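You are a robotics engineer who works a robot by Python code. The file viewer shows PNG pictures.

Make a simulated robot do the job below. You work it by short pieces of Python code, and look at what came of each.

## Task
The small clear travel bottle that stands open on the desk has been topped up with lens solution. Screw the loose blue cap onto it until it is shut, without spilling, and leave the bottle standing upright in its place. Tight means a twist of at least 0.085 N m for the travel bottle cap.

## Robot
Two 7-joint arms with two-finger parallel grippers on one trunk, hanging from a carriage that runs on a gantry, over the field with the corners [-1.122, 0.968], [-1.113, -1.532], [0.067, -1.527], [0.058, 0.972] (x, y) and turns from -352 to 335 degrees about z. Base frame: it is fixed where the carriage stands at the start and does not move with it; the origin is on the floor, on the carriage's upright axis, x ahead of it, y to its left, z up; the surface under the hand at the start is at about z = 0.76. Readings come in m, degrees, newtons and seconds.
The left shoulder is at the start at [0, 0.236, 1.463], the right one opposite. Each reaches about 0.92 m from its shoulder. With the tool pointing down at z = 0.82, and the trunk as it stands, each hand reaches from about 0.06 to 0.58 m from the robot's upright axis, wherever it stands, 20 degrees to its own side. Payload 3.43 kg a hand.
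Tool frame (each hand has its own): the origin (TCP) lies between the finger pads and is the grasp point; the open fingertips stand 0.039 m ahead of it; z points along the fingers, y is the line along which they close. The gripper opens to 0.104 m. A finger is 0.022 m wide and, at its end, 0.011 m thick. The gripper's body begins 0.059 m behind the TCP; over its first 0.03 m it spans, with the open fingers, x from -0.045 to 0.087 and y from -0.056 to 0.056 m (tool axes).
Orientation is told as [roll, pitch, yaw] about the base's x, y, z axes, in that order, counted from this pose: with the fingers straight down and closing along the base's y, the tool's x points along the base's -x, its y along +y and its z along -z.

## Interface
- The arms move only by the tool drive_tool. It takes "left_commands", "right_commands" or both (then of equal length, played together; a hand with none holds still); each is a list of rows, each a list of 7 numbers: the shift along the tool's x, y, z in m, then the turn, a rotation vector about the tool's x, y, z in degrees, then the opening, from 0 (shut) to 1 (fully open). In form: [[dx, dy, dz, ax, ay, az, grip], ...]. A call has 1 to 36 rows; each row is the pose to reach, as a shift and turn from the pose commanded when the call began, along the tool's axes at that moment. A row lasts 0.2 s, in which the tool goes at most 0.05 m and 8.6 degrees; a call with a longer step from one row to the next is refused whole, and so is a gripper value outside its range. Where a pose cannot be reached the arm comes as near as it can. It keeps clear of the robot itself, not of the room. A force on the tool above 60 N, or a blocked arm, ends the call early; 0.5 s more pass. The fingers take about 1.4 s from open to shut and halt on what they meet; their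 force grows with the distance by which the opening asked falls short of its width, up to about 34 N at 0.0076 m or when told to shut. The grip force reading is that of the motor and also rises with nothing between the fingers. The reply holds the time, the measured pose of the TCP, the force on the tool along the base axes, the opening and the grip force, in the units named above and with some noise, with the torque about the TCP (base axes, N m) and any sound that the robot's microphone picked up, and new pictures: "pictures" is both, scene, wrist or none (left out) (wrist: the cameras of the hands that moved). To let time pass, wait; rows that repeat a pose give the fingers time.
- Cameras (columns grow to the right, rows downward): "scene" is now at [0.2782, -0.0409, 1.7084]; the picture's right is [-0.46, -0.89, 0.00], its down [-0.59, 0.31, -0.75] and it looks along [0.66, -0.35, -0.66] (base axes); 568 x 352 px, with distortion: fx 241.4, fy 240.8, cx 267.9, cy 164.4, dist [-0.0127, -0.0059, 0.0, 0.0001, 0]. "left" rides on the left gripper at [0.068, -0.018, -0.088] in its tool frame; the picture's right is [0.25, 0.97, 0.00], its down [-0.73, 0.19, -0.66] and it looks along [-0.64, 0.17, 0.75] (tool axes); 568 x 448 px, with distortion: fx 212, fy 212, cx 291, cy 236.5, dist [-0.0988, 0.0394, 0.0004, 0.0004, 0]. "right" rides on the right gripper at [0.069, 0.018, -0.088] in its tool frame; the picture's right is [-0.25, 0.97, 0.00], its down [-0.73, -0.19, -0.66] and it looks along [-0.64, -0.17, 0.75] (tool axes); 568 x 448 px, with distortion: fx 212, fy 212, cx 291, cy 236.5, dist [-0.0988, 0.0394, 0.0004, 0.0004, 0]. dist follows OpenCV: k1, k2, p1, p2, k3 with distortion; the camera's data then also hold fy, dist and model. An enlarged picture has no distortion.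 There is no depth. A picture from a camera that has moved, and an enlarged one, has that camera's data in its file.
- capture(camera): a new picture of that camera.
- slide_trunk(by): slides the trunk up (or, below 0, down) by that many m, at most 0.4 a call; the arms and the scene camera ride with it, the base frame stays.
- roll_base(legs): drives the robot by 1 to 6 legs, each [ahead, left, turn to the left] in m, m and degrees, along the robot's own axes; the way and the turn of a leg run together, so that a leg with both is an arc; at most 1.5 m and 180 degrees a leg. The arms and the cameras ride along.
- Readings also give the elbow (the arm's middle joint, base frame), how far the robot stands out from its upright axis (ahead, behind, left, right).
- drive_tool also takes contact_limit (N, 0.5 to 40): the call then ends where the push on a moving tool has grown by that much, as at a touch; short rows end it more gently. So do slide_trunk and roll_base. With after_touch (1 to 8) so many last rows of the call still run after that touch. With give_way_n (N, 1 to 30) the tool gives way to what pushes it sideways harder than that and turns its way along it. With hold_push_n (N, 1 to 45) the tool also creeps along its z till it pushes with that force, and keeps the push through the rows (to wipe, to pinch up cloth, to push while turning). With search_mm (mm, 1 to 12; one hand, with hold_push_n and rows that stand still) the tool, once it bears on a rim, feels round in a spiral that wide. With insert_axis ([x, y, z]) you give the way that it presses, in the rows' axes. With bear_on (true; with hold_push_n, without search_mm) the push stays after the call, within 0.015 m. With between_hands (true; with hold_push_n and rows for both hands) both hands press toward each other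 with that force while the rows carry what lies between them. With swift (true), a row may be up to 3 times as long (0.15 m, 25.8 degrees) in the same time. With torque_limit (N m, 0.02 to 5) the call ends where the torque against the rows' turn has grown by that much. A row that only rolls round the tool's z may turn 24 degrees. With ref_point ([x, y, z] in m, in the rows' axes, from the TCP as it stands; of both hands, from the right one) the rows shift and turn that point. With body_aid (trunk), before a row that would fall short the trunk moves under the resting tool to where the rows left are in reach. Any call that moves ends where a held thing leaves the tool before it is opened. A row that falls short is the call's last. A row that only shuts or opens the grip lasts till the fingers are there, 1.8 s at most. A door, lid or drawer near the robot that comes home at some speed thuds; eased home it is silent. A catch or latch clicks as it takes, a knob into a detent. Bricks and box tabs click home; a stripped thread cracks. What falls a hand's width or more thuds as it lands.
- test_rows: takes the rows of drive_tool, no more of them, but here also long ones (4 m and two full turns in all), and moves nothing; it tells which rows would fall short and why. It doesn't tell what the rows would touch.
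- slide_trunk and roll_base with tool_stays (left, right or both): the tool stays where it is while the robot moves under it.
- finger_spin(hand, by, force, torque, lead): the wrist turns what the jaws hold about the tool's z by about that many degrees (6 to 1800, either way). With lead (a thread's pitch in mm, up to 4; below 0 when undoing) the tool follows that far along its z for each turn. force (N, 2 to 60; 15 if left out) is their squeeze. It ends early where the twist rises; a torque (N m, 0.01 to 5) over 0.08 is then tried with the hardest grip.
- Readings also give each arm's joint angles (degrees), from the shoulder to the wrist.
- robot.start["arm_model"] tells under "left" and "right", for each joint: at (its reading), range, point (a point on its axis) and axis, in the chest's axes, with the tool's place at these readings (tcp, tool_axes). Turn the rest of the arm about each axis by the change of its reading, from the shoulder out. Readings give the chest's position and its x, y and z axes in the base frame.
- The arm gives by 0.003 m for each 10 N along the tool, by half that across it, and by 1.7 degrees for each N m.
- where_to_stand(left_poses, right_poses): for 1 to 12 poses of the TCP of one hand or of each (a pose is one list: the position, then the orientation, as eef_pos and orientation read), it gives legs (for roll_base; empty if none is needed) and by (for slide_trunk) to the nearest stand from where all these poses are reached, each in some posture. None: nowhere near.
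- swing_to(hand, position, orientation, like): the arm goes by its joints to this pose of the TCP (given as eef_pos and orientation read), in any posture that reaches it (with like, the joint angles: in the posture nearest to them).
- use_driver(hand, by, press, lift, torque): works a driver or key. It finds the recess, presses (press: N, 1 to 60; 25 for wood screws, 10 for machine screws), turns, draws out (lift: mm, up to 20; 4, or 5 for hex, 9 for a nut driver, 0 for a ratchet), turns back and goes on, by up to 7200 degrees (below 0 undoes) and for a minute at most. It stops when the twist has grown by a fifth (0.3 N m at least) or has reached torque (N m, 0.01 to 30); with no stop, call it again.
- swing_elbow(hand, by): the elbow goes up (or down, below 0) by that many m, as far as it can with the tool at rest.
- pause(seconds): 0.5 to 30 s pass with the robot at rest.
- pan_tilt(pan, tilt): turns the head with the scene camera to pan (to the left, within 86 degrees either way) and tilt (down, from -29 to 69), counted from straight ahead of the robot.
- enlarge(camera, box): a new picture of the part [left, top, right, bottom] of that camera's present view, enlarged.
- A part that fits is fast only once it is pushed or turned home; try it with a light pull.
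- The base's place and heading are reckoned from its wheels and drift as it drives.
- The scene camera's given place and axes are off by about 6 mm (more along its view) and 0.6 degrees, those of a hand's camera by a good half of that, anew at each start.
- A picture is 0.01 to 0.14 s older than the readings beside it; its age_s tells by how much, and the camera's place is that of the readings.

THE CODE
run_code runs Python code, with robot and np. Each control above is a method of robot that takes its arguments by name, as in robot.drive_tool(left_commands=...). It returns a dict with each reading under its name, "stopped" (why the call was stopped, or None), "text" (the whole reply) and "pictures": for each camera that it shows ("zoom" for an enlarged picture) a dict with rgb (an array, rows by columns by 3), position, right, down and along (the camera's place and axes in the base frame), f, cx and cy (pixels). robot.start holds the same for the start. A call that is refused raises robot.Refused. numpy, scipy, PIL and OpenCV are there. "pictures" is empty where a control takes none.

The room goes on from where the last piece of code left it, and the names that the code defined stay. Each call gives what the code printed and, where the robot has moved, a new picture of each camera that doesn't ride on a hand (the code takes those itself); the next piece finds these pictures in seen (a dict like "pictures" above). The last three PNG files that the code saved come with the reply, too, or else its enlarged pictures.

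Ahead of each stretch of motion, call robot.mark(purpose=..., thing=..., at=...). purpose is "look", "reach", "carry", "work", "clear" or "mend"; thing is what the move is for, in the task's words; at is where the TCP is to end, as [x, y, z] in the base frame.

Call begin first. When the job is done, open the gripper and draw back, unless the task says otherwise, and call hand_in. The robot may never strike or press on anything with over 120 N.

Request:
begin()

```text
The code runs in /workdir/runs/start0.
clock: 0.0
left_eef_pos: [0.4759, -0.0232, 1.1275]
left_orientation: [0.0, 0.0, 0.0]
left_force: [0.6, -0.1, 0.2]
left_moment: [0.03, 0.02, 0.03]
left_gripper_width: 0.1042
left_grasp_force: 0.0
left_joint angles: [-28.5, 27.6, 3.3, 86.6, 107.9, 161.7, 136.4]
left_elbow: [0.1658, 0.1436, 1.2015]
right_eef_pos: [0.4358, -0.4577, 1.1099]
right_orientation: [0.1, 0.0, 0.0]
right_force: [0.1, 0.4, -0.2]
right_moment: [-0.02, -0.05, 0.0]
right_gripper_width: 0.1037
right_grasp_force: 0.1
right_joint angles: [27.0, 10.5, 18.2, 89.3, 106.3, 163.3, 79.3]
right_elbow: [0.1257, -0.2973, 1.1832]
trunk travel left (down, up): [-0.477, 0.163]
robot x, y, heading: [-0.0007, 0.0014, 0.1]
stands out: [0.539, 0.097, 0.332, 0.525]
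chest position: [-0.0011, -0.0002, 1.4632]
chest axes: [[1.0, 0.0, 0.0], [0.0, 1.0, 0.0], [0.0, 0.0, 1.0]]
head pan, tilt: [-27.7, 41.6]
at 0 s; pictures: scene
```

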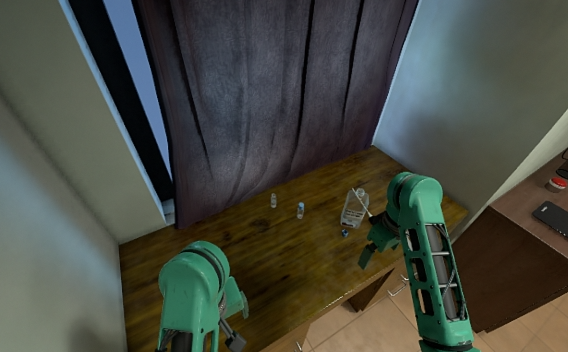

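```python
print(robot.start.keys())
print(robot.start['arm_model'])
from PIL import Image
r=robot.enlarge(camera='scene',box=[250,170,390,260])
print(r['text'])
z=r['pictures']['zoom']; print({k:v for k,v in z.items() if k!='rgb'}, z['rgb'].shape)
Image.fromarray(z['rgb']).save('z0.png')
for c in ['left','right']:
    p=robot.capture(camera=c)['pictures'][c]
    Image.fromarray(p['rgb']).save(c+'.png')
    print({k:v for k,v in p.items() if k!='rgb'})
```

```text
dict_keys(['stopped', 'text', 'clock', 'left_eef_pos', 'left_orientation', 'left_force', 'left_moment', 'left_gripper_width', 'left_grasp_force', 'left_joint angles', 'left_elbow', 'right_eef_pos', 'right_orientation', 'right_force', 'right_moment', 'right_gripper_width', 'right_grasp_force', 'right_joint angles', 'right_elbow', 'trunk travel left (down, up)', 'robot x, y, heading', 'stands out', 'chest position', 'chest axes', 'head pan, tilt', 'pictures', 'arm_model'])
{'left': {'at': [-28.55, 27.6, 3.27, 86.62, 107.86, 161.69, 136.39], 'range': [[-107.0, 107.0], [-66.0, 124.0], [-26.0, 95.0], [2.0, 147.0], [-164.0, 164.0], [-164.0, 164.0], [-172.0, 172.0]], 'point': [[0.0, 0.2359, 0.1028], [0.0, 0.2359, 0.0], [0.0658, 0.2001, -0.1433], [0.167, 0.1451, -0.2628], [0.2761, 0.0857, -0.2405], [0.4756, -0.0229, -0.1223], [0.4756, -0.0229, -0.1923]], 'axis': [[0.0, 0.0, 1.0], [-0.4779, -0.8784, 0.0], [-0.4779, -0.8784, 0.0], [-0.4779, -0.8784, 0.0], [-0.7793, 0.424, -0.4615], [-0.5969, 0.6272, 0.5003], [0.0002, -0.0001, 1.0]], 'slides': [False, False, False, False, False, False, False], 'tcp': [0.4756, -0.0229, -0.3368], 'tool_axes': [[-1.0, 0.0003, 0.0002], [0.0003, 1.0, 0.0001], [-0.0002, 0.0001, -1.0]]}, 'right': {'at': [27.01, 10.52, 18.16, 89.27, 106.32, 163.35, 79.31], 'range': [[-107.0, 107.0], [-66.0, 124.0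], [-26.0, 95.0], [2.0, 147.0], [-164.0, 164.0], [-164.0, 164.0], [-172.0, 172.0]], 'point': [[0.0, -0.2359, 0.1028], [0.0, -0.2359, 0.0], [0.0263, -0.2493, -0.159], [0.1248, -0.2995, -0.2828], [0.2353, -0.3559, -0.2595], [0.4368, -0.4586, -0.1394], [0.4369, -0.4586, -0.2094]], 'axis': [[0.0, 0.0, -1.0], [-0.4542, -0.8909, 0.0], [-0.4542, -0.8909, 0.0], [-0.4542, -0.8909, 0.0], [0.787, -0.4012, 0.4687], [0.8512, -0.1608, -0.4997], [0.0006, -0.0001, -1.0]], 'slides': [False, False, False, False, False, False, False], 'tcp': [0.4369, -0.4586, -0.3539], 'tool_axes': [[-1.0, 0.0002, -0.0006], [0.0002, 1.0, -0.0001], [0.0006, -0.0001, -1.0]]}}
3.86 times; it has an f, cx and cy of its own
{'position': array([ 0.2782, -0.0409,  1.7084]), 'right': array([-0.4642, -0.8857,  0.    ]), 'down': array([-0.588 ,  0.3082, -0.7478]), 'along': array([ 0.6623, -0.3472, -0.6639]), 'f': 933.0, 'cx': 81.1, 'cy': -22.0, 'age_s': 0.121} (351, 568, 3)
{'position': array([ 0.406 , -0.0404,  1.2135]), 'right': array([-0.2531,  0.9675,  0.002 ]), 'down': array([0.7291, 0.1894, 0.6577]), 'along': array([ 0.6359,  0.1679, -0.7534]), 'f': 212.0, 'cx': 291.0, 'cy': 236.5, 'fy': 212.0, 'dist': array([-0.0988,  0.0394,  0.0004,  0.0004,  0.    ]), 'model': 'radial', 'age_s': 0.124}
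{'position': array([ 0.3678, -0.442 ,  1.1972]), 'right': array([0.2531, 0.9674, 0.0013]), 'down': array([ 0.7289, -0.1916,  0.6573]), 'along': array([ 0.6361, -0.1654, -0.7537]), 'f': 212.0, 'cx': 291.0, 'cy': 236.5, 'fy': 212.0, 'dist': array([-0.0988,  0.0394,  0.0004,  0.0004,  0.    ]), 'model': 'radial', 'age_s': 0.115}
at 0 s; pictures: z0.png, left.png, right.png
```

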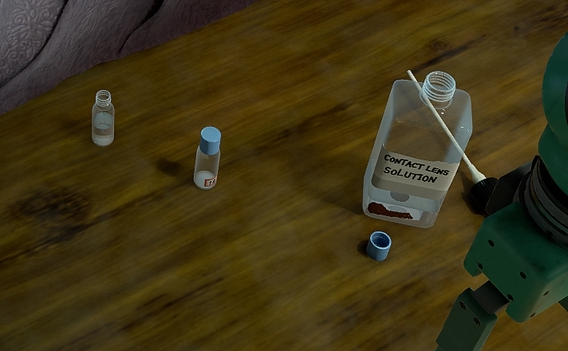

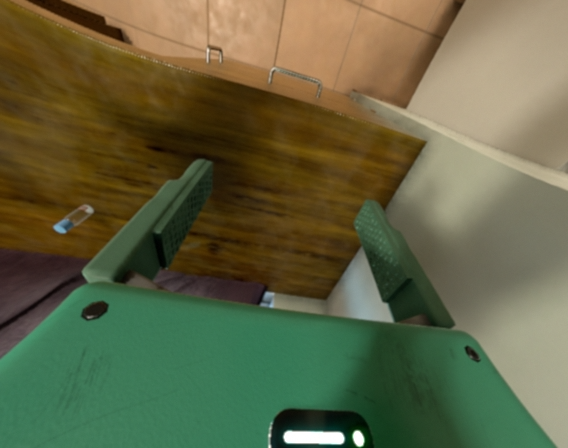

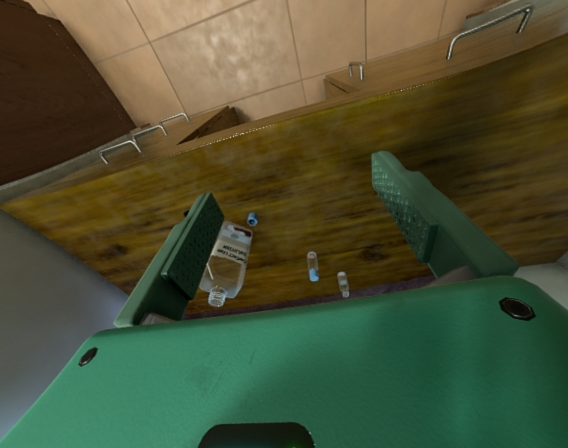

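```python
Z={}
def zoom(cam,box,name):
    z=robot.enlarge(camera=cam,box=box)['pictures']['zoom']
    Z[name]=z
    Image.fromarray(z['rgb']).save(name+'.png')
    print(name,{k:v for k,v in z.items() if k!='rgb'}, z['rgb'].shape)
    return z
zoom('scene',[325,218,367,244],'s_cap')
zoom('scene',[255,188,297,214],'s_bot')
zoom('right',[232,203,272,235],'r_cap')
```

```text
s_cap {'position': array([ 0.2782, -0.0409,  1.7084]), 'right': array([-0.4642, -0.8857,  0.    ]), 'down': array([-0.588 ,  0.3082, -0.7478]), 'along': array([ 0.6623, -0.3472, -0.6639]), 'f': 3216.1, 'cx': -759.2, 'cy': -717.0, 'age_s': 0.121} (351, 568, 3)
s_bot {'position': array([ 0.2782, -0.0409,  1.7084]), 'right': array([-0.4642, -0.8857,  0.    ]), 'down': array([-0.588 ,  0.3082, -0.7478]), 'along': array([ 0.6623, -0.3472, -0.6639]), 'f': 3250.4, 'cx': 174.6, 'cy': -318.6, 'age_s': 0.121} (351, 568, 3)
r_cap {'position': array([ 0.3678, -0.442 ,  1.1972]), 'right': array([0.2531, 0.9674, 0.0013]), 'down': array([ 0.7289, -0.1916,  0.6573]), 'along': array([ 0.6361, -0.1654, -0.7537]), 'f': 2721.9, 'cx': 788.7, 'cy': 449.8, 'age_s': 0.115} (447, 568, 3)
at 0 s; pictures: s_cap.png, s_bot.png, r_cap.png
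```

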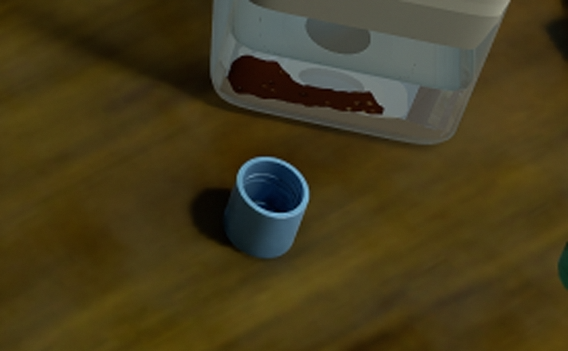

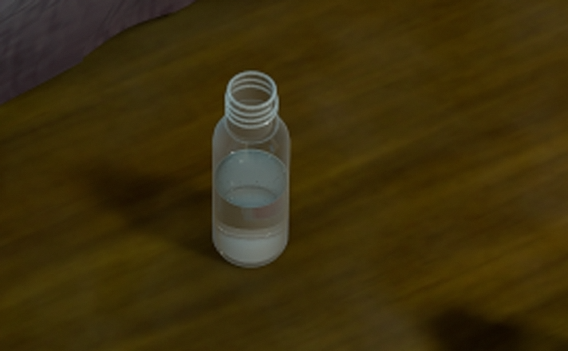

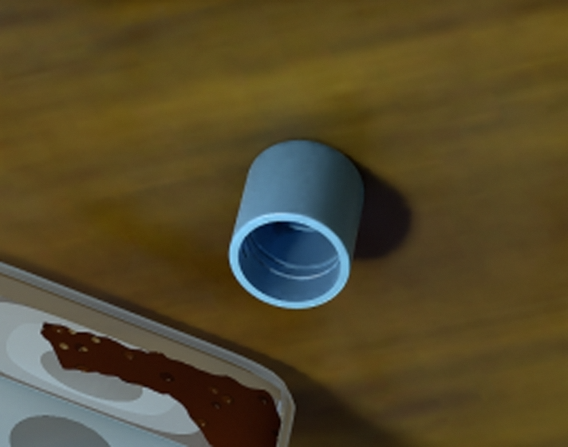

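```python
zoom('right',[322,267,366,302],'r_bot')
zoom('right',[180,190,290,315],'r_big')
zoom('scene',[325,175,415,245],'s_big')
```

```text
r_bot {'position': array([ 0.3678, -0.442 ,  1.1972]), 'right': array([0.2531, 0.9674, 0.0013]), 'down': array([ 0.7289, -0.1916,  0.6573]), 'along': array([ 0.6361, -0.1654, -0.7537]), 'f': 2617.1, 'cx': -380.1, 'cy': -378.1, 'age_s': 0.115} (447, 568, 3)
r_big {'position': array([ 0.3678, -0.442 ,  1.1972]), 'right': array([0.2531, 0.9674, 0.0013]), 'down': array([ 0.7289, -0.1916,  0.6573]), 'along': array([ 0.6361, -0.1654, -0.7537]), 'f': 732.3, 'cx': 484.6, 'cy': 165.4, 'age_s': 0.115} (447, 568, 3)
s_big {'position': array([ 0.2782, -0.0409,  1.7084]), 'right': array([-0.4642, -0.8857,  0.    ]), 'down': array([-0.588 ,  0.3082, -0.7478]), 'along': array([ 0.6623, -0.3472, -0.6639]), 'f': 1197.1, 'cx': -225.1, 'cy': -53.0, 'age_s': 0.121} (351, 568, 3)
at 0 s; pictures: r_bot.png, r_big.png, s_big.png
```

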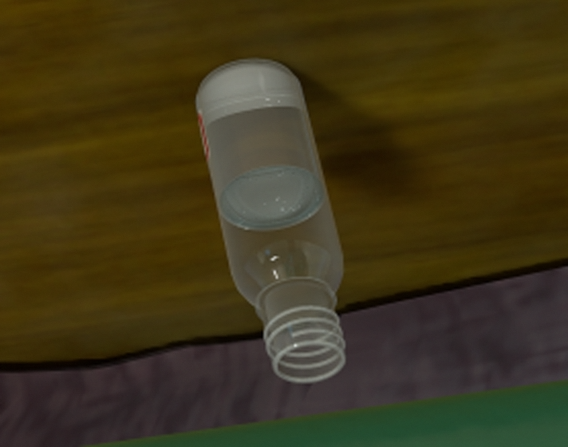

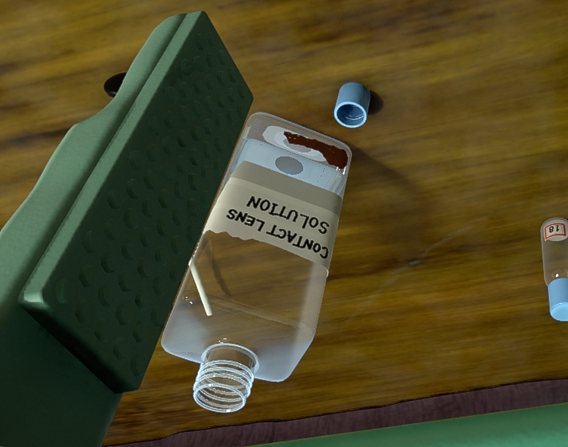

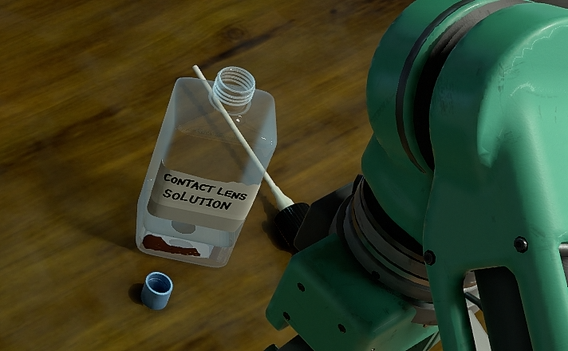

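```python
import cv2
def ray(p,uv):
    u,v=uv
    if 'dist' in p:
        K=np.array([[p['f'],0,p['cx']],[0,p.get('fy',p['f']),p['cy']],[0,0,1]])
        x,y=cv2.undistortPoints(np.array([[[u,v]]],float),K,np.array(p['dist']))[0,0]
    else:
        x=(u-p['cx'])/p['f'];y=(v-p['cy'])/p['f']
    d=np.array(p['along'])+x*np.array(p['right'])+y*np.array(p['down'])
    return np.array(p['position']),d/np.linalg.norm(d)
def tri(*obs):
    A=np.zeros((3,3));b=np.zeros(3)
    R=[ray(p,uv) for p,uv in obs]
    for o,d in R:
        M=np.eye(3)-np.outer(d,d);A+=M;b+=M@o
    X=np.linalg.solve(A,b)
    return X.round(4),[round(float(np.linalg.norm(np.cross(X-o,d))),4) for o,d in R]
def onz(p,uv,z):
    o,d=ray(p,uv);return (o+d*(z-o[2])/d[2]).round(4)
def proj(p,X):
    X=np.atleast_2d(X)-np.array(p['position'])
    c=np.stack([X@p['right'],X@p['down'],X@p['along']],1)
    if 'dist' in p:
        K=np.array([[p['f'],0,p['cx']],[0,p.get('fy',p['f']),p['cy']],[0,0,1]])
        return cv2.projectPoints(c,np.zeros(3),np.zeros(3),K,np.array(p['dist']))[0][:,0]
    return np.stack([p['cx']+p['f']*c[:,0]/c[:,2],p['cy']+p['f']*c[:,1]/c[:,2]],1)
Z['z0']=z
print('cap top',tri((Z['s_cap'],(272.5,186)),(Z['r_cap'],(290,260))))
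print('bot top',tri((Z['s_bot'],(251.5,89)),(Z['r_bot'],(309,362))))
print('bot base',tri((Z['s_bot'],(250,240)),(Z['r_bot'],(248,98))))
print('big top',tri((Z['s_big'],(235,80)),(Z['r_big'],(221,397))))
print('small2 top',tri((Z['z0'],(211,134)),(Z['r_big'],(564,312))))
print('cap base',tri((Z['s_cap'],(260,230)),(Z['r_cap'],(304,185))))
for n,uv in [('big fl',(137,250)),('big fr',(222,268)),('black',(292,228))]:
    print(n,onz(Z['s_big'],uv,0.76))
print(tri((Z['s_big'],(195,67)),(Z['r_big'],(210,315))))
S=robot.start['pictures']['scene']
for uv in [(119,245),(373,146),(470,212),(300,325),(350,293),(178,229),(270,187)]:
    print(uv,onz(S,uv,0.76))
```

```text
cap top (array([ 0.642 , -0.6101,  0.7926]), [0.0017, 0.0017])
bot top (array([ 0.9416, -0.4195,  0.8386]), [0.0004, 0.0004])
bot base (array([ 0.9386, -0.4191,  0.7597]), [0.0015, 0.0015])
big top (array([ 0.6914, -0.6836,  0.9703]), [0.0022, 0.0022])
small2 top (array([ 0.8227, -0.4977,  0.8478]), [0.0002, 0.0002])
cap base (array([ 0.64  , -0.6093,  0.7709]), [0.0012, 0.0012])
big fl [ 0.6929 -0.6379  0.76  ]
big fr [ 0.6416 -0.6941  0.76  ]
black [ 0.644  -0.7837  0.76  ]
(array([ 0.8285, -0.8225,  0.7844]), [0.002, 0.002])
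(119, 245) [1.0572 0.2774 0.76  ]
(373, 146) [ 1.0673 -1.2251  0.76  ]
(470, 212) [ 0.4541 -1.2492  0.76  ]
(300, 325) [ 0.445  -0.2513  0.76  ]
(350, 293) [ 0.4451 -0.4722  0.76  ]
(178, 229) [1.0209 0.0321 0.76  ]
(270, 187) [ 1.0573 -0.462   0.76  ]
at 0 s; pictures: none, as the robot has not moved
```

```python
zoom('right',[340,140,530,300],'r_f1')
zoom('left',[70,140,240,300],'l_f1')
zoom('scene',[140,230,300,352],'s_lh')
```

```text
r_f1 {'position': array([ 0.3678, -0.442 ,  1.1972]), 'right': array([0.2531, 0.9674, 0.0013]), 'down': array([ 0.7289, -0.1916,  0.6573]), 'along': array([ 0.6361, -0.1654, -0.7537]), 'f': 559.1, 'cx': -116.0, 'cy': 269.4, 'age_s': 0.115} (447, 568, 3)
l_f1 {'position': array([ 0.406 , -0.0404,  1.2135]), 'right': array([-0.2531,  0.9675,  0.002 ]), 'down': array([0.7291, 0.1894, 0.6577]), 'along': array([ 0.6359,  0.1679, -0.7534]), 'f': 555.5, 'cx': 660.2, 'cy': 269.5, 'age_s': 0.124} (447, 568, 3)
s_lh {'position': array([ 0.2782, -0.0409,  1.7084]), 'right': array([-0.4642, -0.8857,  0.    ]), 'down': array([-0.588 ,  0.3082, -0.7478]), 'along': array([ 0.6623, -0.3472, -0.6639]), 'f': 675.6, 'cx': 420.6, 'cy': -184.5, 'age_s': 0.121} (351, 568, 3)
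at 0 s; pictures: r_f1.png, l_f1.png, s_lh.png
```

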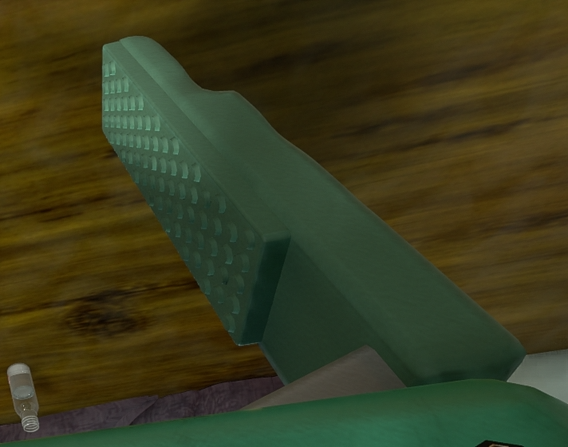

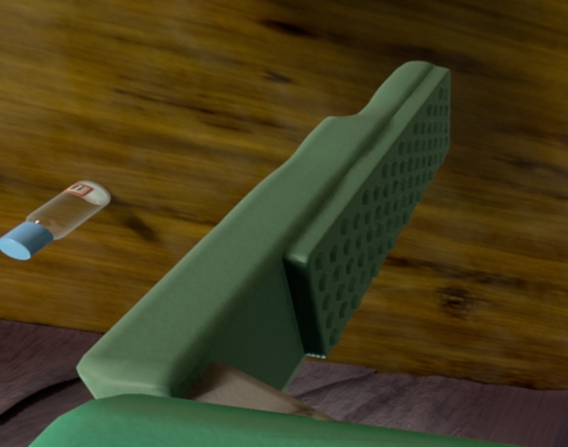

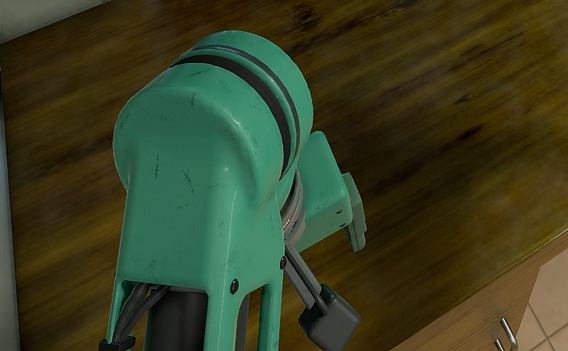

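```python
from scipy.spatial.transform import Rotation as Rot
from scipy.optimize import least_squares
CT={'left':dict(position=np.array([0.068,-0.018,-0.088]),right=np.array([0.2531,0.9675,0]),down=np.array([-0.729,0.1905,-0.6575]),along=np.array([-0.636,0.1666,0.7535])),
    'right':dict(position=np.array([0.069,0.018,-0.088]),right=np.array([-0.2531,0.9675,0]),down=np.array([-0.729,-0.1905,-0.6575]),along=np.array([-0.636,-0.1666,0.7535]))}
def intool(p,h):
    q=dict(p);q.update(CT[h]);return q
def onplane(p,uv,ax,val):
    o,d=ray(p,uv);return (o+d*(val-o[ax])/d[ax]).round(4)
for uv in [(103,45),(102,128),(265,242),(237,344)]:
    print(uv,onplane(intool(Z['r_f1'],'right'),uv,1,0.052))
for uv in [(450,69),(450,148),(309,263),(327,355)]:
    print(uv,onplane(intool(Z['l_f1'],'left'),uv,1,-0.052))
R0=np.diag([-1.,1,-1])
def o2R(o): return Rot.from_euler('xyz',o,degrees=True).as_matrix()@R0
def R2o(R): return Rot.from_matrix(R@R0.T).as_euler('xyz',degrees=True)
AM=robot.start['arm_model']
def fk(h,q):
    m=AM[h];R=np.eye(3);t=np.zeros(3);pts=[]
    for i in range(7):
        a=np.array(m['axis'][i]);a=a/np.linalg.norm(a);p=np.array(m['point'][i])
        pts.append(R@p+t)
        Ri=Rot.from_rotvec(a*np.radians(q[i]-m['at'][i])).as_matrix()
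        t=t+R@(p-Ri@p);R=R@Ri
    return R@np.array(m['tcp'])+t,R@np.array(m['tool_axes']).T,np.array(pts)
for h in ['left','right']:
    for q in ([0,0,0,0,0,0,0],[0,0,0,90,0,0,0],[0,90,0,2,0,0,0]):
        p,R,pts=fk(h,q);print(h,q,p.round(3),R.round(2).T.tolist(),pts.round(3).tolist())
```

```text
(103, 45) [0.0169 0.052  0.0318]
(102, 128) [-0.0033  0.052   0.0328]
(265, 242) [ 0.0167  0.052  -0.0348]
(237, 344) [-0.0035  0.052  -0.034 ]
(450, 69) [ 0.0086 -0.052   0.0376]
(450, 148) [-0.0127 -0.052   0.0385]
(309, 263) [ 0.0081 -0.052  -0.0301]
(327, 355) [-0.0116 -0.052  -0.0303]
left [0, 0, 0, 0, 0, 0, 0] [-0.     0.236 -0.914] [[-1.0, -0.0, 0.0], [-0.0, 1.0, -0.0], [-0.0, -0.0, -1.0]] [[0.0, 0.236, 0.103], [0.0, 0.236, 0.0], [-0.0, 0.236, -0.162], [0.038, 0.236, -0.323], [-0.0, 0.236, -0.444], [-0.0, 0.236, -0.7], [-0.0, 0.236, -0.77]]
left [0, 0, 0, 90, 0, 0, 0] [ 0.629  0.236 -0.361] [[-0.0, -0.0, -1.0], [0.0, 1.0, -0.0], [1.0, -0.0, -0.0]] [[0.0, 0.236, 0.103], [0.0, 0.236, 0.0], [-0.0, 0.236, -0.162], [0.038, 0.236, -0.323], [0.158, 0.236, -0.361], [0.414, 0.236, -0.361], [0.484, 0.236, -0.361]]
left [0, 90, 0, 2, 0, 0, 0] [0.915 0.236 0.021] [[0.03, -0.0, -1.0], [0.0, 1.0, -0.0], [1.0, -0.0, 0.03]] [[0.0, 0.236, 0.103], [0.0, 0.236, 0.0], [0.162, 0.236, -0.0], [0.323, 0.236, 0.038], [0.445, 0.236, 0.004], [0.701, 0.236, 0.013], [0.771, 0.236, 0.015]]
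right [0, 0, 0, 0, 0, 0, 0] [-0.    -0.236 -0.914] [[-1.0, 0.0, 0.0], [0.0, 1.0, -0.0], [-0.0, -0.0, -1.0]] [[0.0, -0.236, 0.103], [0.0, -0.236, 0.0], [-0.0, -0.236, -0.162], [0.038, -0.236, -0.323], [0.0, -0.236, -0.444], [-0.0, -0.236, -0.7], [-0.0, -0.236, -0.77]]
right [0, 0, 0, 90, 0, 0, 0] [ 0.629 -0.236 -0.361] [[-0.0, 0.0, -1.0], [0.0, 1.0, 0.0], [1.0, -0.0, -0.0]] [[0.0, -0.236, 0.103], [0.0, -0.236, 0.0], [-0.0, -0.236, -0.162], [0.038, -0.236, -0.323], [0.158, -0.236, -0.361], [0.414, -0.236, -0.361], [0.484, -0.236, -0.361]]
right [0, 90, 0, 2, 0, 0, 0] [ 0.915 -0.236  0.021] [[0.03, 0.0, -1.0], [0.0, 1.0, 0.0], [1.0, -0.0, 0.03]] [[0.0, -0.236, 0.103], [0.0, -0.236, 0.0], [0.162, -0.236, -0.0], [0.323, -0.236, 0.038], [0.445, -0.236, 0.004], [0.701, -0.236, 0.013], [0.771, -0.236, 0.016]]
at 0 s; pictures: none, as the robot has not moved
```

```python
zoom('right',[120,180,270,315],'r_f2')
zoom('left',[330,190,490,330],'l_f2')
```

```text
r_f2 {'position': array([ 0.3678, -0.442 ,  1.1972]), 'right': array([0.2531, 0.9674, 0.0013]), 'down': array([ 0.7289, -0.1916,  0.6573]), 'along': array([ 0.6361, -0.1654, -0.7537]), 'f': 662.5, 'cx': 600.0, 'cy': 186.9, 'age_s': 0.115} (447, 568, 3)
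l_f2 {'position': array([ 0.406 , -0.0404,  1.2135]), 'right': array([-0.2531,  0.9675,  0.002 ]), 'down': array([0.7291, 0.1894, 0.6577]), 'along': array([ 0.6359,  0.1679, -0.7534]), 'f': 636.0, 'cx': -92.5, 'cy': 148.4, 'age_s': 0.124} (447, 568, 3)
at 0 s; pictures: r_f2.png, l_f2.png
```

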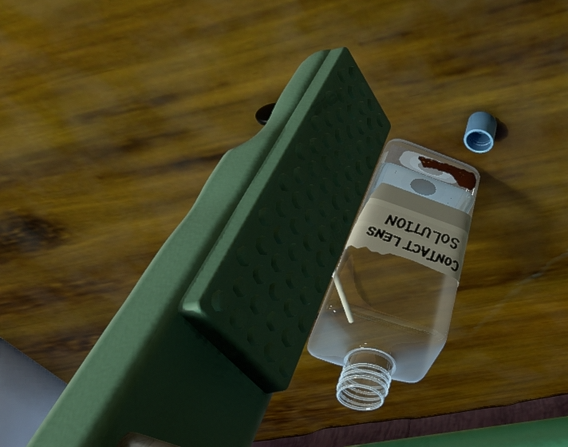

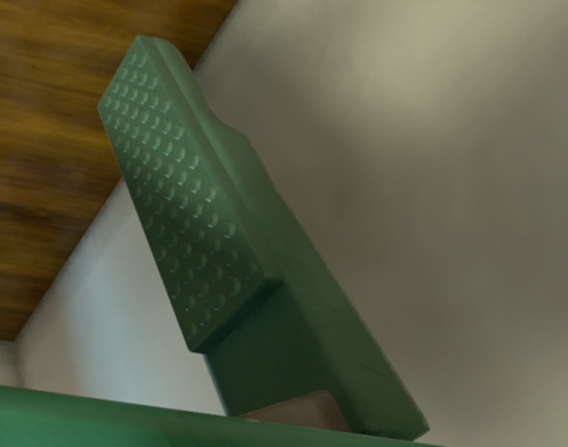

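```python
PADOBS={'right':[('r_f1',+1,[(102.5,44),(101.5,129),(265,242),(236,345)]),('r_f2',-1,[(346,46),(391,125),(198,303),(287,391)])],
        'left':[('l_f1',-1,[(450,68),(450.5,149),(309,263),(327,356)]),('l_f2',1,[(138,35),(96.5,107),(265,278),(191,352)])]}
def camt(h,x):
    c=CT[h];R=Rot.from_rotvec(x[3:6]).as_matrix()
    M=np.stack([c['right'],c['down'],c['along']],1);U,_,Vt=np.linalg.svd(M);M=R@U@Vt
    return dict(position=c['position']+x[:3],right=M[:,0],down=M[:,1],along=M[:,2])
def padres(x):
    res=[]
    hw,zb,zt=x[12:15]
    for i,h in enumerate(['left','right']):
        c=camt(h,x[6*i:6*i+6])
        for n,s,uvs in PADOBS[h]:
            p=dict(Z[n]);p.update(c)
            X=np.array([[hw,s*.052,zt],[-hw,s*.052,zt],[hw,s*.052,zb],[-hw,s*.052,zb]])
            res+=list((proj(p,X)-np.array(uvs)).ravel()/1.0)
        res+=list(x[6*i:6*i+3]/0.004)+list(x[6*i+3:6*i+6]/np.radians(0.4))
    res.append((zt-0.0388)/0.0003)
    return np.array(res)
s=least_squares(padres,np.r_[np.zeros(12),0.0105,-0.03,0.039],x_scale=0.001)
print((s.x*1000).round(2),np.abs(s.fun).max(),s.fun.round(1))
print('sd',(np.sqrt(np.diag(np.linalg.inv(s.jac.T@s.jac)))*1000).round(2))
CAL={'left':s.x[:6].copy(),'right':s.x[6:12].copy()}
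def pose(r,h): return np.array(r[h+'_eef_pos']),o2R(r[h+'_orientation'])
def fixcam(p,h):
    # tool pose implied by the nominal camera data, then the fitted mount
    c0=camt(h,np.zeros(6));M0=np.stack([c0['right'],c0['down'],c0['along']],1)
    M=np.stack([p['right'],p['down'],p['along']],1);R=M@M0.T
    t=np.array(p['position'])-R@c0['position'];c=camt(h,CAL[h]);q=dict(p)
    q.update(position=t+R@c['position'],right=R@c['right'],down=R@c['down'],along=R@c['along'],tcp=t,R=R)
    return q
for h,n in [('left','l_f1'),('right','r_f1')]:
    q=fixcam(Z[n],h);print(q['tcp'],R2o(q['R']),robot.start[h+'_eef_pos'])
F=lambda n:fixcam(Z[n],'right' if n[0]=='r' else 'left') if n[0] in 'lr' else Z[n]
print('cap top',tri((Z['s_cap'],(272.5,186)),(F('r_cap'),(290,260))))
print('bot top',tri((Z['s_bot'],(251.5,89)),(F('r_bot'),(309,362))))
print('bot base',tri((Z['s_bot'],(250,240)),(F('r_bot'),(248,98))))
print('big top',tri((Z['s_big'],(235,80)),(F('r_big'),(221,397))))
print('small2 top',tri((Z['z0'],(211,134)),(F('r_big'),(564,312))),tri((F('l_f1'),(15,247)),(F('r_big'),(564,312))),tri((F('l_f1'),(15,247)),(Z['z0'],(211,134))))
print('cap base',tri((Z['s_cap'],(260,230)),(F('r_cap'),(304,185))))
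```

```text
[  1.96  -0.23   0.47  -0.06   2.28  -3.43  -4.12  -1.87   3.18  -1.81
  -6.4   -7.98  10.44 -29.56  38.78] 2.585256346913411 [ 0.9  1.3 -1.1 -0.7 -0.2 -1.5  0.6  1.8  0.   0.   0.7 -1.2  0.8 -0.3
 -1.7  0.7  0.5 -0.1  0.1 -0.   0.3 -0.5  0.5  0.9  1.   0.9 -1.5 -1.9
  1.1  0.7  0.1 -0.6 -0.1 -1.   0.7  2.6 -1.1 -1.4 -1.  -0.5  0.8 -0.3
 -0.9 -1.1 -0.1]
sd [0.24 0.37 0.44 2.03 2.43 2.33 0.21 0.34 0.42 1.96 2.23 2.16 0.06 0.36
 0.3 ]
[ 0.47398374 -0.02223656  1.12550825] [0.10577157 0.01254204 0.00065642] [0.4759, -0.0232, 1.1275]
[ 0.43680721 -0.45987139  1.1091759 ] [ 0.08469616 -0.00564526 -0.00190466] [0.4358, -0.4577, 1.1099]
cap top (array([ 0.6357, -0.6002,  0.8102]), [0.0006, 0.0006])
bot top (array([ 0.9361, -0.4165,  0.8461]), [0.0007, 0.0007])
bot base (array([ 0.9324, -0.4158,  0.7693]), [0.0021, 0.0021])
big top (array([ 0.6869, -0.6751,  0.9779]), [0.0037, 0.0037])
small2 top (array([ 0.8179, -0.4938,  0.856 ]), [0.0002, 0.0002]) (array([ 0.832 , -0.4954,  0.8431]), [0.0018, 0.0018]) (array([ 0.8327, -0.5019,  0.8372]), [0.0034, 0.0034])
cap base (array([ 0.6338, -0.5993,  0.7895]), [0.0001, 0.0001])
at 0 s; pictures: none, as the robot has not moved
```

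```python
print('cap',onz(F('r_cap'),(290,260),0.784),onz(F('r_cap'),(304,185),0.76))
print('bot',onz(F('r_bot'),(309,362),0.839),onz(F('r_bot'),(248,98),0.76))
print('big',onz(F('r_big'),(251,111),0.76),onz(F('r_big'),(352,146),0.76),onz(F('r_big'),(221,397),0.96),'black',onz(F('r_big'),(120,88),0.76))
print('cab',[onz(S,uv,0) for uv in [(487,333),(567,288)]],[onz(S,uv,0.8) for uv in [(490,207),(567,255)]])
def Rdir(yaw,pitch,roll=0):
    # fingers along yaw, pitch below level; roll 0: camera under/behind, 180: camera on top
    y,p=np.radians([yaw,pitch])
    z=np.array([np.cos(y)*np.cos(p),np.sin(y)*np.cos(p),-np.sin(p)]);yv=np.array([-np.sin(y),np.cos(y),0]);x=np.cross(yv,z)
    return np.stack([x,yv,z],1)@Rot.from_euler('z',roll,degrees=True).as_matrix()
B=np.array([0.945,-0.417,0.76]);C=np.array([0.654,-0.611,0.76])
RL2=Rdir(-15,16,180);pL2=B+[0,0,0.036]-RL2[:,2]*0.022
try:
    print(robot.where_to_stand(left_poses=[list(pL2)+list(R2o(RL2))],right_poses=[[B[0],B[1],0.87,0,0,0]])['text'])
    print(robot.where_to_stand(left_poses=[list(pL2)+list(R2o(RL2))],right_poses=[[0.56,-0.52,0.9,0,0,0]])['text'])
except Exception as e: print(e)
def Rz(a): return Rot.from_euler('z',a,degrees=True).as_matrix()
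def ik(h,p,R,base,q0,w=1e-4):
    Rb=Rz(base[3]);pc=Rb.T@(np.array(p)-np.array(base[:3]));Rc=Rb.T@R
    rg=np.array(AM[h]['range']);q0=np.clip(q0,rg[:,0]+1,rg[:,1]-1)
    def f(q):
        a,b,_=fk(h,q);return np.r_[a-pc,0.3*Rot.from_matrix(b@Rc.T).as_rotvec(),w*np.radians(q-q0),0.01*np.radians(q[2]-q0[2])]
    s=least_squares(f,q0,bounds=(rg[:,0],rg[:,1]),max_nfev=60)
    pts=fk(h,s.x)[2]@Rb.T+np.array(base[:3])
    return s.x,np.linalg.norm(s.fun[:6]),pts
def allik(h,p,R,base,q3=15):
    out=[]
    for q5 in (-100,0,100):
        for q6 in (-80,80):
            for q7 in (-90,90):
                q,e,pts=ik(h,p,R,base,np.array([0,30,q3,70,q5,q6,q7]))
                if e<1e-3 and not any(np.abs(q-o[0]).max()<10 for o in out): out.append((q,pts))
    return out
base=[0.04,-0.43,1.19,-25]
RL1=Rdir(-42,50,0);pL1=C+[0,0,0.008]-RL1@np.array([0.0105,0,0.039])
W=np.array([0.55,-0.53,0.80])
RLW=Rdir(-45,16,180);pLW=W+[0,0,0.036]-RLW[:,2]*0.022
for n,h,p,R in [('L1','left',pL1,RL1),('L2','left',pL2,RL2),('LW','left',pLW,RLW),('RW','right',W+[0,0,0.11],Rdir(0,90))]:
    for q,pts in allik(h,p,R,base): print(n,q.round(),'elbow',pts[3].round(2),'wrist',pts[5].round(2))
```

```text
cap [ 0.6532 -0.6103  0.784 ] [ 0.653  -0.6107  0.76  ]
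bot [ 0.9486 -0.4164  0.839 ] [ 0.9474 -0.4165  0.76  ]
big [ 0.6484 -0.6902  0.76  ] [ 0.6988 -0.63    0.76  ] [ 0.71   -0.6885  0.96  ] black [ 0.6059 -0.7721  0.76  ]
cab [array([ 6.0000e-04, -1.3937e+00,  0.0000e+00]), array([-0.1364, -2.1761,  0.    ])] [array([ 0.4176, -1.3152,  0.8   ]), array([ 0.1174, -1.3424,  0.8   ])]
legs: None
by: None
legs: [[0.0599, -0.3761, 0.0], [0.0, 0.0, -30.0]]
by: -0.4
L1 [-11.   8.  15.  83.  27. -79.  16.] elbow [ 0.24 -0.29  0.9 ] wrist [ 0.54 -0.51  0.97]
L1 [-11.   8.  15.  83. 162.  79. 151.] elbow [ 0.24 -0.29  0.9 ] wrist [ 0.54 -0.51  0.97]
L2 [  11.   37.   15.   24. -145.    3.  -36.] elbow [ 0.38 -0.27  0.99] wrist [ 0.73 -0.36  0.86]
L2 [ 11.  37.  15.  24.  35.  -3. 146.] elbow [ 0.38 -0.27  0.99] wrist [ 0.73 -0.36  0.86]
LW [  -7.  -30.   15.  113. -159.   32.  -38.] elbow [ 0.07 -0.17  0.88] wrist [ 0.39 -0.37  0.9 ]
LW [ -7. -30.  15. 113.  37. -32. 159.] elbow [ 0.07 -0.17  0.88] wrist [ 0.39 -0.37  0.9 ]
RW [ -36.   41.   15.   58.   62. -150.   73.] elbow [ 0.2  -0.6   1.01] wrist [ 0.55 -0.53  1.12]
RW [-36.  41.  15.  58. 118. 150. 128.] elbow [ 0.2  -0.6   1.01] wrist [ 0.55 -0.53  1.12]
at 0 s; pictures: scene
```

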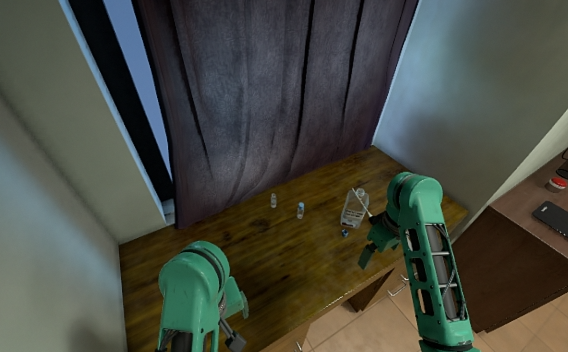

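```python
th=np.radians(-28);V=np.array([[np.sin(th),-(1-np.cos(th))],[1-np.cos(th),np.sin(th)]])/th
a,l=np.linalg.solve(V,[0.048,-0.39]);print(a,l)
robot.mark(purpose='reach',thing='loose blue cap',at=[float(v) for v in pL1])
r=robot.roll_base(legs=[[float(a),float(l),-28]])
print(r['text'])
r=robot.pan_tilt(pan=6,tilt=52)
print(r['text'])
```

```text
0.14233587284511945 -0.37047866487720954
clock: 2.6
left_eef_pos: [0.4504, -0.6384, 1.1269]
left_orientation: [0.1, -0.1, -28.7]
left_force: [0.5, 0.2, -0.3]
left_moment: [0.01, -0.04, 0.01]
left_gripper_width: 0.1042
left_grasp_force: 0.1
left_joint angles: [-28.6, 27.6, 3.3, 86.6, 107.8, 161.7, 136.4]
left_elbow: [0.2594, -0.3403, 1.2005]
right_eef_pos: [0.2069, -1.0017, 1.1088]
right_orientation: [0.1, 0.0, -28.6]
right_force: [-0.1, 0.5, 0.3]
right_moment: [-0.03, 0.01, 0.02]
right_gripper_width: 0.1037
right_grasp_force: 0.0
right_joint angles: [27.0, 10.5, 18.2, 89.3, 106.3, 163.4, 79.3]
right_elbow: [0.0108, -0.7144, 1.1799]
trunk travel left (down, up): [-0.477, 0.163]
robot x, y, heading: [0.0447, -0.3915, -28.7]
stands out: [0.539, 0.097, 0.332, 0.524]
chest position: [0.0431, -0.3908, 1.4632]
chest axes: [[0.878, -0.4786, -0.0001], [0.4786, 0.878, 0.0003], [-0.0001, -0.0003, 1.0]]
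head pan, tilt: [-27.7, 41.6]
clock: 4.0
left_eef_pos: [0.4498, -0.6399, 1.1271]
left_orientation: [0.0, -0.1, -28.7]
left_force: [-1.3, -0.6, -0.2]
left_moment: [0.01, -0.01, 0.0]
left_gripper_width: 0.1042
left_grasp_force: 0.1
left_joint angles: [-28.5, 27.6, 3.3, 86.6, 107.9, 161.7, 136.4]
left_elbow: [0.2614, -0.3447, 1.1991]
right_eef_pos: [0.207, -1.0034, 1.1092]
right_orientation: [0.0, 0.0, -28.6]
right_force: [0.4, -0.1, 0.1]
right_moment: [-0.02, -0.01, -0.02]
right_gripper_width: 0.1037
right_grasp_force: 0.1
right_joint angles: [27.0, 10.5, 18.2, 89.3, 106.3, 163.3, 79.3]
right_elbow: [0.012, -0.714, 1.1819]
trunk travel left (down, up): [-0.477, 0.163]
robot x, y, heading: [0.0397, -0.3934, -28.5]
stands out: [0.539, 0.097, 0.332, 0.525]
chest position: [0.0433, -0.3914, 1.4637]
chest axes: [[0.8779, -0.4789, 0.0], [0.4789, 0.8779, 0.0], [0.0, 0.0, 1.0]]
head pan, tilt: [5.9, 52.0]
at 4 s; pictures: scene
```

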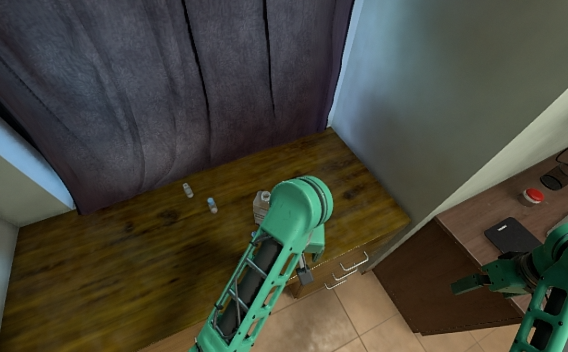

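```python
def look(cam,X,name,half=24):
    p=robot.capture(camera=cam)['pictures'][cam]
    Z[name+'_full']=p
    pf=fixcam(p,cam) if cam!='scene' else p
    u,v=proj(pf,X)[0];H,Wd=p['rgb'].shape[:2];hv=half*H/Wd
    u=np.clip(u,half,Wd-half);v=np.clip(v,hv,H-hv)
    z=robot.enlarge(camera=cam,box=[int(u-half),int(v-hv),int(u+half),int(v+hv)])['pictures']['zoom']
    Z[name]=z;Image.fromarray(z['rgb']).save(name+'.png');return z
def side(names,out):
    ims=[Z[n]['rgb'] for n in names];h=max(i.shape[0] for i in ims)
    Image.fromarray(np.hstack([np.pad(i,((0,h-i.shape[0]),(0,0),(0,0))) for i in ims])).save(out)
look('left',C+[0,0,0.012],'l_cap1');look('right',C+[0,0,0.012],'r_cap1');look('scene',B+[0,0,0.04],'s_bot1')
side(['l_cap1_full','r_cap1_full'],'a.png');side(['l_cap1','r_cap1'],'b.png')
```

```text
at 4 s; pictures: s_bot1.png, a.png, b.png
```

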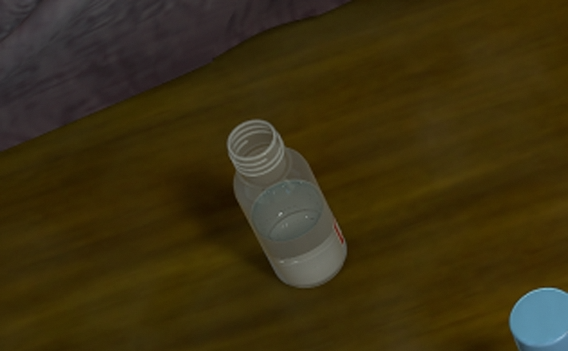

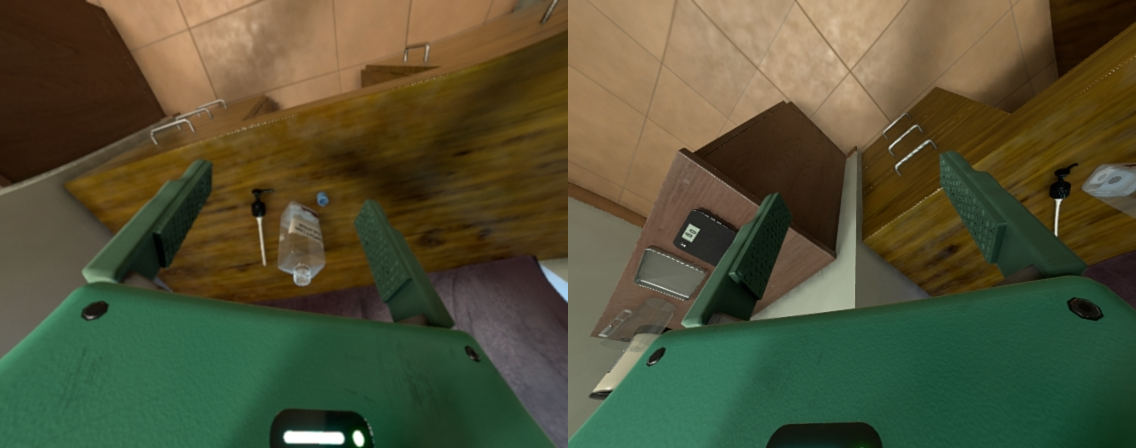

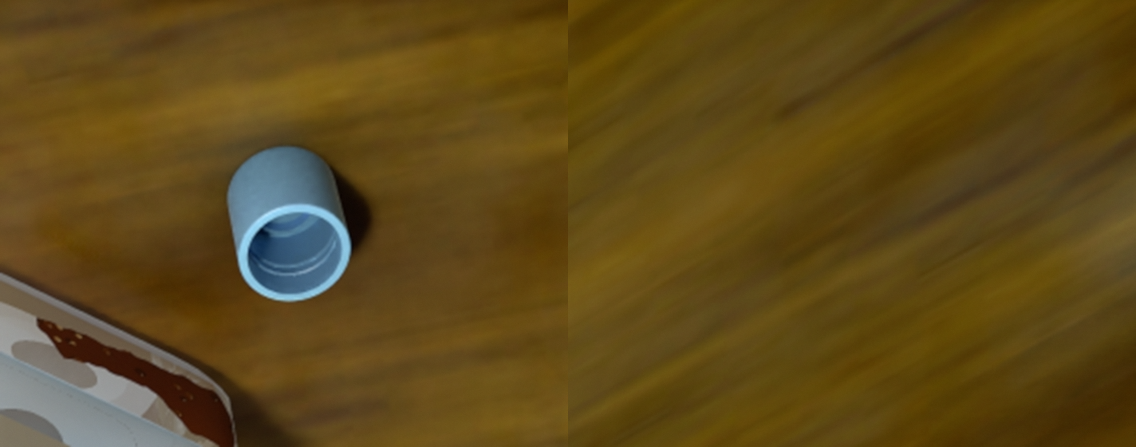

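```python
print(onz(F('l_cap1'),(294.5,252.5),0.784),onz(F('l_cap1'),(282,193),0.76),tri((F('l_cap1'),(294.5,252.5)),(F('r_cap'),(290,260))))
print('pump',tri((F('l_cap1_full'),(259,210)),(F('r_cap1_full'),(1060-568,191))))
print('corner',tri((F('l_cap1_full'),(65,182)),(F('r_cap1_full'),(863-568,240))))
print('big',onz(F('l_cap1_full'),(315,209),0.76),onz(F('l_cap1_full'),(291,200),0.76))
base=[0.043,-0.391,1.463-0.31,-28.6]
RL1=Rdir(-40,50,0);CORN=np.array([0.0105,0,0.039]);pL1=C+[0,0,0.008]-RL1@CORN
cL=RL1.T@[0,0,-1];print('c in left',cL)
def handover(Pcap,yaw,pitch,roll=180,depth=0.013,endL=None):
    RL=Rdir(yaw,pitch,roll);endL=CORN+cL*0.008 if endL is None else endL
    pL=Pcap-RL@endL;zR=-(RL@cL);xR=RL[:,1].copy()
    if xR@[1,-0.5,0]>0: xR=-xR
    RR=np.stack([xR,np.cross(zR,xR),zR],1);pR=Pcap+zR*(depth-0.039)
    return pL,RL,pR,RR
RL2=Rdir(-28,16,180);pL2=B+[0,0,0.036]-RL2[:,2]*0.022
W=np.array([0.55,-0.49,0.785]);RLW=Rdir(-45,16,180);pLW=W+[0,0,0.036]-RLW[:,2]*0.022
pLH,RLH,pRH,RRH=handover(np.array([0.53,-0.55,0.93]),-65,-15)
for n,h,p,R in [('L1pre','left',pL1-RL1[:,2]*0.08,RL1),('L1','left',pL1,RL1),('LH','left',pLH,RLH),('RH','right',pRH,RRH),('RHpre','right',pRH-0.06*RRH[:,2],RRH),('L2','left',pL2,RL2),('LW','left',pLW,RLW),('RW','right',W+[0,0,0.11],Rdir(0,90)),('RWpre','right',W+[0,0,0.17],Rdir(0,90))]:
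    for q,pts in allik(h,p,R,base): print(n,q.round(),'elbow',pts[3].round(2),'wrist',pts[5].round(2),'tcp',p.round(3))
```

```text
[ 0.6515 -0.6116  0.784 ] [ 0.6517 -0.6115  0.76  ] (array([ 0.6544, -0.6115,  0.7809]), [0.0008, 0.0008])
pump (array([ 0.6444, -0.7698,  0.7758]), [0.0008, 0.0008])
corner (array([ 0.4598, -1.2225,  0.7526]), [0.0024, 0.0024])
big [ 0.6846 -0.6345  0.76  ] [ 0.6442 -0.6877  0.76  ]
c in left [0.64278761 0.         0.76604444]
L1pre [ -12.    7.   15.  101.   30. -100.   32.] elbow [ 0.24 -0.26  0.86] wrist [ 0.5  -0.48  1.03] tcp [ 0.602 -0.567  0.866]
L1pre [-12.   7.  15. 101. 149. 100. 150.] elbow [ 0.24 -0.26  0.86] wrist [ 0.5  -0.48  1.03] tcp [ 0.602 -0.567  0.866]
L1 [-12.  11.  15.  85.  24. -85.  25.] elbow [ 0.26 -0.27  0.87] wrist [ 0.54 -0.51  0.97] tcp [ 0.641 -0.6    0.805]
L1 [-12.  11.  15.  85. 155.  85. 156.] elbow [ 0.26 -0.27  0.87] wrist [ 0.54 -0.51  0.97] tcp [ 0.641 -0.6    0.805]
LH [   1.  -28.   15.  109.  -85.   44. -111.] elbow [ 0.09 -0.15  0.84] wrist [ 0.43 -0.33  0.85] tcp [ 0.513 -0.514  0.903]
LH [  1. -28.  15. 109. 118. -44.  92.] elbow [ 0.09 -0.15  0.84] wrist [ 0.43 -0.33  0.85] tcp [ 0.513 -0.514  0.903]
RH [ -22.   50.   38.   14.  108. -164.   55.] elbow [ 0.22 -0.63  1.08] wrist [ 0.59 -0.68  1.13] tcp [ 0.536 -0.564  0.951]
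RH [-22.  50.  38.  14. 139. 164.  86.] elbow [ 0.22 -0.63  1.08] wrist [ 0.59 -0.68  1.13] tcp [ 0.536 -0.564  0.951]
RHpre [ -19.   66.   30.    5.  107. -164.   51.] elbow [ 0.23 -0.65  1.14] wrist [ 0.6  -0.71  1.18] tcp [ 0.551 -0.595  1.   ]
RHpre [-19.  66.  30.   5. 138. 164.  83.] elbow [ 0.23 -0.65  1.14] wrist [ 0.6  -0.71  1.18] tcp [ 0.551 -0.595  1.   ]
L2 [  16.   32.   15.   37. -131.   22.  -63.] elbow [ 0.38 -0.23  0.93] wrist [ 0.74 -0.31  0.86] tcp [ 0.926 -0.407  0.802]
L2 [ 16.  32.  15.  37.  60. -22. 128.] elbow [ 0.38 -0.23  0.93] wrist [ 0.74 -0.31  0.86] tcp [ 0.926 -0.407  0.802]
LW [  -3.  -33.   15.  119. -163.   35.  -35.] elbow [ 0.07 -0.13  0.85] wrist [ 0.39 -0.33  0.89] tcp [ 0.535 -0.475  0.827]
LW [ -3. -33.  15. 119.  35. -35. 162.] elbow [ 0.07 -0.13  0.85] wrist [ 0.39 -0.33  0.89] tcp [ 0.535 -0.475  0.827]
RW [ -38.   44.   15.   55.   64. -153.   74.] elbow [ 0.2  -0.55  0.99] wrist [ 0.55 -0.49  1.11] tcp [ 0.55  -0.49   0.895]
RW [-38.  44.  15.  55. 116. 153. 126.] elbow [ 0.2  -0.55  0.99] wrist [ 0.55 -0.49  1.11] tcp [ 0.55  -0.49   0.895]
RWpre [ -38.   45.   27.   46.   74. -164.   84.] elbow [ 0.21 -0.55  1.03] wrist [ 0.55 -0.49  1.17] tcp [ 0.55  -0.49   0.955]
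RWpre [-38.  45.  27.  46. 106. 164. 116.] elbow [ 0.21 -0.55  1.03] wrist [ 0.55 -0.49  1.17] tcp [ 0.55  -0.49   0.955]
at 4 s; pictures: none, as the robot has not moved
```

```python
base=[0.043,-0.391,1.463-0.29,-28.6]
W=np.array([0.56,-0.48,0.78]);RLW=Rdir(-52,16,180);pLW=W+[0,0,0.036]-RLW[:,2]*0.022
pLH,RLH,pRH,RRH=handover(np.array([0.52,-0.52,0.88]),-85,0)
for n,h,p,R in [('LH','left',pLH,RLH),('RH','right',pRH,RRH),('RHpre','right',pRH-0.06*RRH[:,2],RRH),('L2','left',pL2,RL2),('LW','left',pLW,RLW),('RW','right',W+[0,0,0.11],Rdir(0,90)),('RWpre','right',W+[0,0,0.16],Rdir(0,90))]:
    for q,pts in allik(h,p,R,base): print(n,q.round(),'elbow',pts[3].round(2),'wrist',pts[5].round(2),'tcp',p.round(3))
ppre=pL1-RL1[:,2]*0.14
b0=[0.043,-0.391,1.463,-28.6]
qs=allik('left',ppre+[0,0,0.29],RL1,b0)
for q,pts in qs: print(q.round(),pts[3].round(2))
qa=np.array(r['left_joint angles']);qb=[q for q,_ in qs if q[5]<0][0]
for t in np.linspace(0,1,9):
    p,R,_=fk('left',qa+(qb-qa)*t);print((Rz(b0[3])@p+b0[:3]).round(3))
def rows_to(p0,R0_,poses):
    return [[*map(float,R0_.T@(p-p0)),*map(float,Rot.from_matrix(R0_.T@R).as_rotvec(degrees=True)),float(g)] for p,R,g in poses]
p0,Rl0=pose(r,'left')
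print(robot.test_rows(left_commands=rows_to(p0,Rl0,[(ppre+[0,0,0.29],RL1,1),(pL1+[0,0,0.29],RL1,1),(pLH+[0,0,0.29],RLH,1),(pL2+[0,0,0.29],RL2,1)]))['text'])
```

```text
LH [  16.  -19.   15.  101. -117.   86. -108.] elbow [ 0.13 -0.18  0.86] wrist [ 0.5  -0.26  0.86] tcp [ 0.516 -0.475  0.864]
LH [ 16. -19.  15. 101. 113. -86. 122.] elbow [ 0.13 -0.18  0.86] wrist [ 0.5  -0.26  0.86] tcp [ 0.516 -0.475  0.864]
RH [ -19.   36.   15.   55.  111. -145.   61.] elbow [ 0.17 -0.64  0.97] wrist [ 0.54 -0.7   1.03] tcp [ 0.522 -0.54   0.897]
RHpre [ -15.   40.   15.   53.  122. -157.   71.] elbow [ 0.18 -0.66  0.99] wrist [ 0.54 -0.75  1.07] tcp [ 0.526 -0.586  0.935]
L2 [  16.   34.   15.   32. -119.   19.  -74.] elbow [ 0.39 -0.23  0.96] wrist [ 0.74 -0.31  0.86] tcp [ 0.926 -0.407  0.802]
L2 [ 16.  34.  15.  32.  71. -19. 116.] elbow [ 0.39 -0.23  0.96] wrist [ 0.74 -0.31  0.86] tcp [ 0.926 -0.407  0.802]
LW [   5.  -31.   15.  113. -142.   42.  -63.] elbow [ 0.07 -0.15  0.87] wrist [ 0.42 -0.3   0.88] tcp [ 0.547 -0.463  0.822]
LW [  5. -31.  15. 113.  60. -42. 139.] elbow [ 0.07 -0.15  0.87] wrist [ 0.42 -0.3   0.88] tcp [ 0.547 -0.463  0.822]
RW [ -39.   45.   15.   50.   55. -142.   66.] elbow [ 0.2  -0.55  1.01] wrist [ 0.56 -0.48  1.1 ] tcp [ 0.56 -0.48  0.89]
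RW [-39.  45.  15.  50. 125. 142. 135.] elbow [ 0.2  -0.55  1.01] wrist [ 0.56 -0.48  1.1 ] tcp [ 0.56 -0.48  0.89]
RWpre [ -39.   49.   15.   51.   65. -154.   76.] elbow [ 0.21 -0.55  1.03] wrist [ 0.56 -0.48  1.15] tcp [ 0.56 -0.48  0.94]
RWpre [-39.  49.  15.  51. 115. 154. 126.] elbow [ 0.21 -0.55  1.03] wrist [ 0.56 -0.48  1.15] tcp [ 0.56 -0.48  0.94]
[ -12.    3.   15.  111.   34. -108.   35.] [ 0.23 -0.25  1.16]
[-12.   3.  15. 111. 145. 108. 146.] [ 0.23 -0.25  1.16]
[ 0.45  -0.639  1.126]
[ 0.582 -0.581  1.171]
[ 0.663 -0.549  1.281]
[ 0.675 -0.56   1.401]
[ 0.635 -0.609  1.473]
[ 0.582 -0.669  1.465]
[ 0.552 -0.696  1.387]
[ 0.555 -0.656  1.28 ]
[ 0.572 -0.542  1.202]
left hand would fall short: row 3, 4 (row 3: joint 5 at its end (1 is at the shoulder); short by 0.144 m and 127.0 degrees; another posture of the arm reaches the last pose; with body_aid the robot looks for a place from which the rows are in reach)
at 4 s; pictures: scene
```

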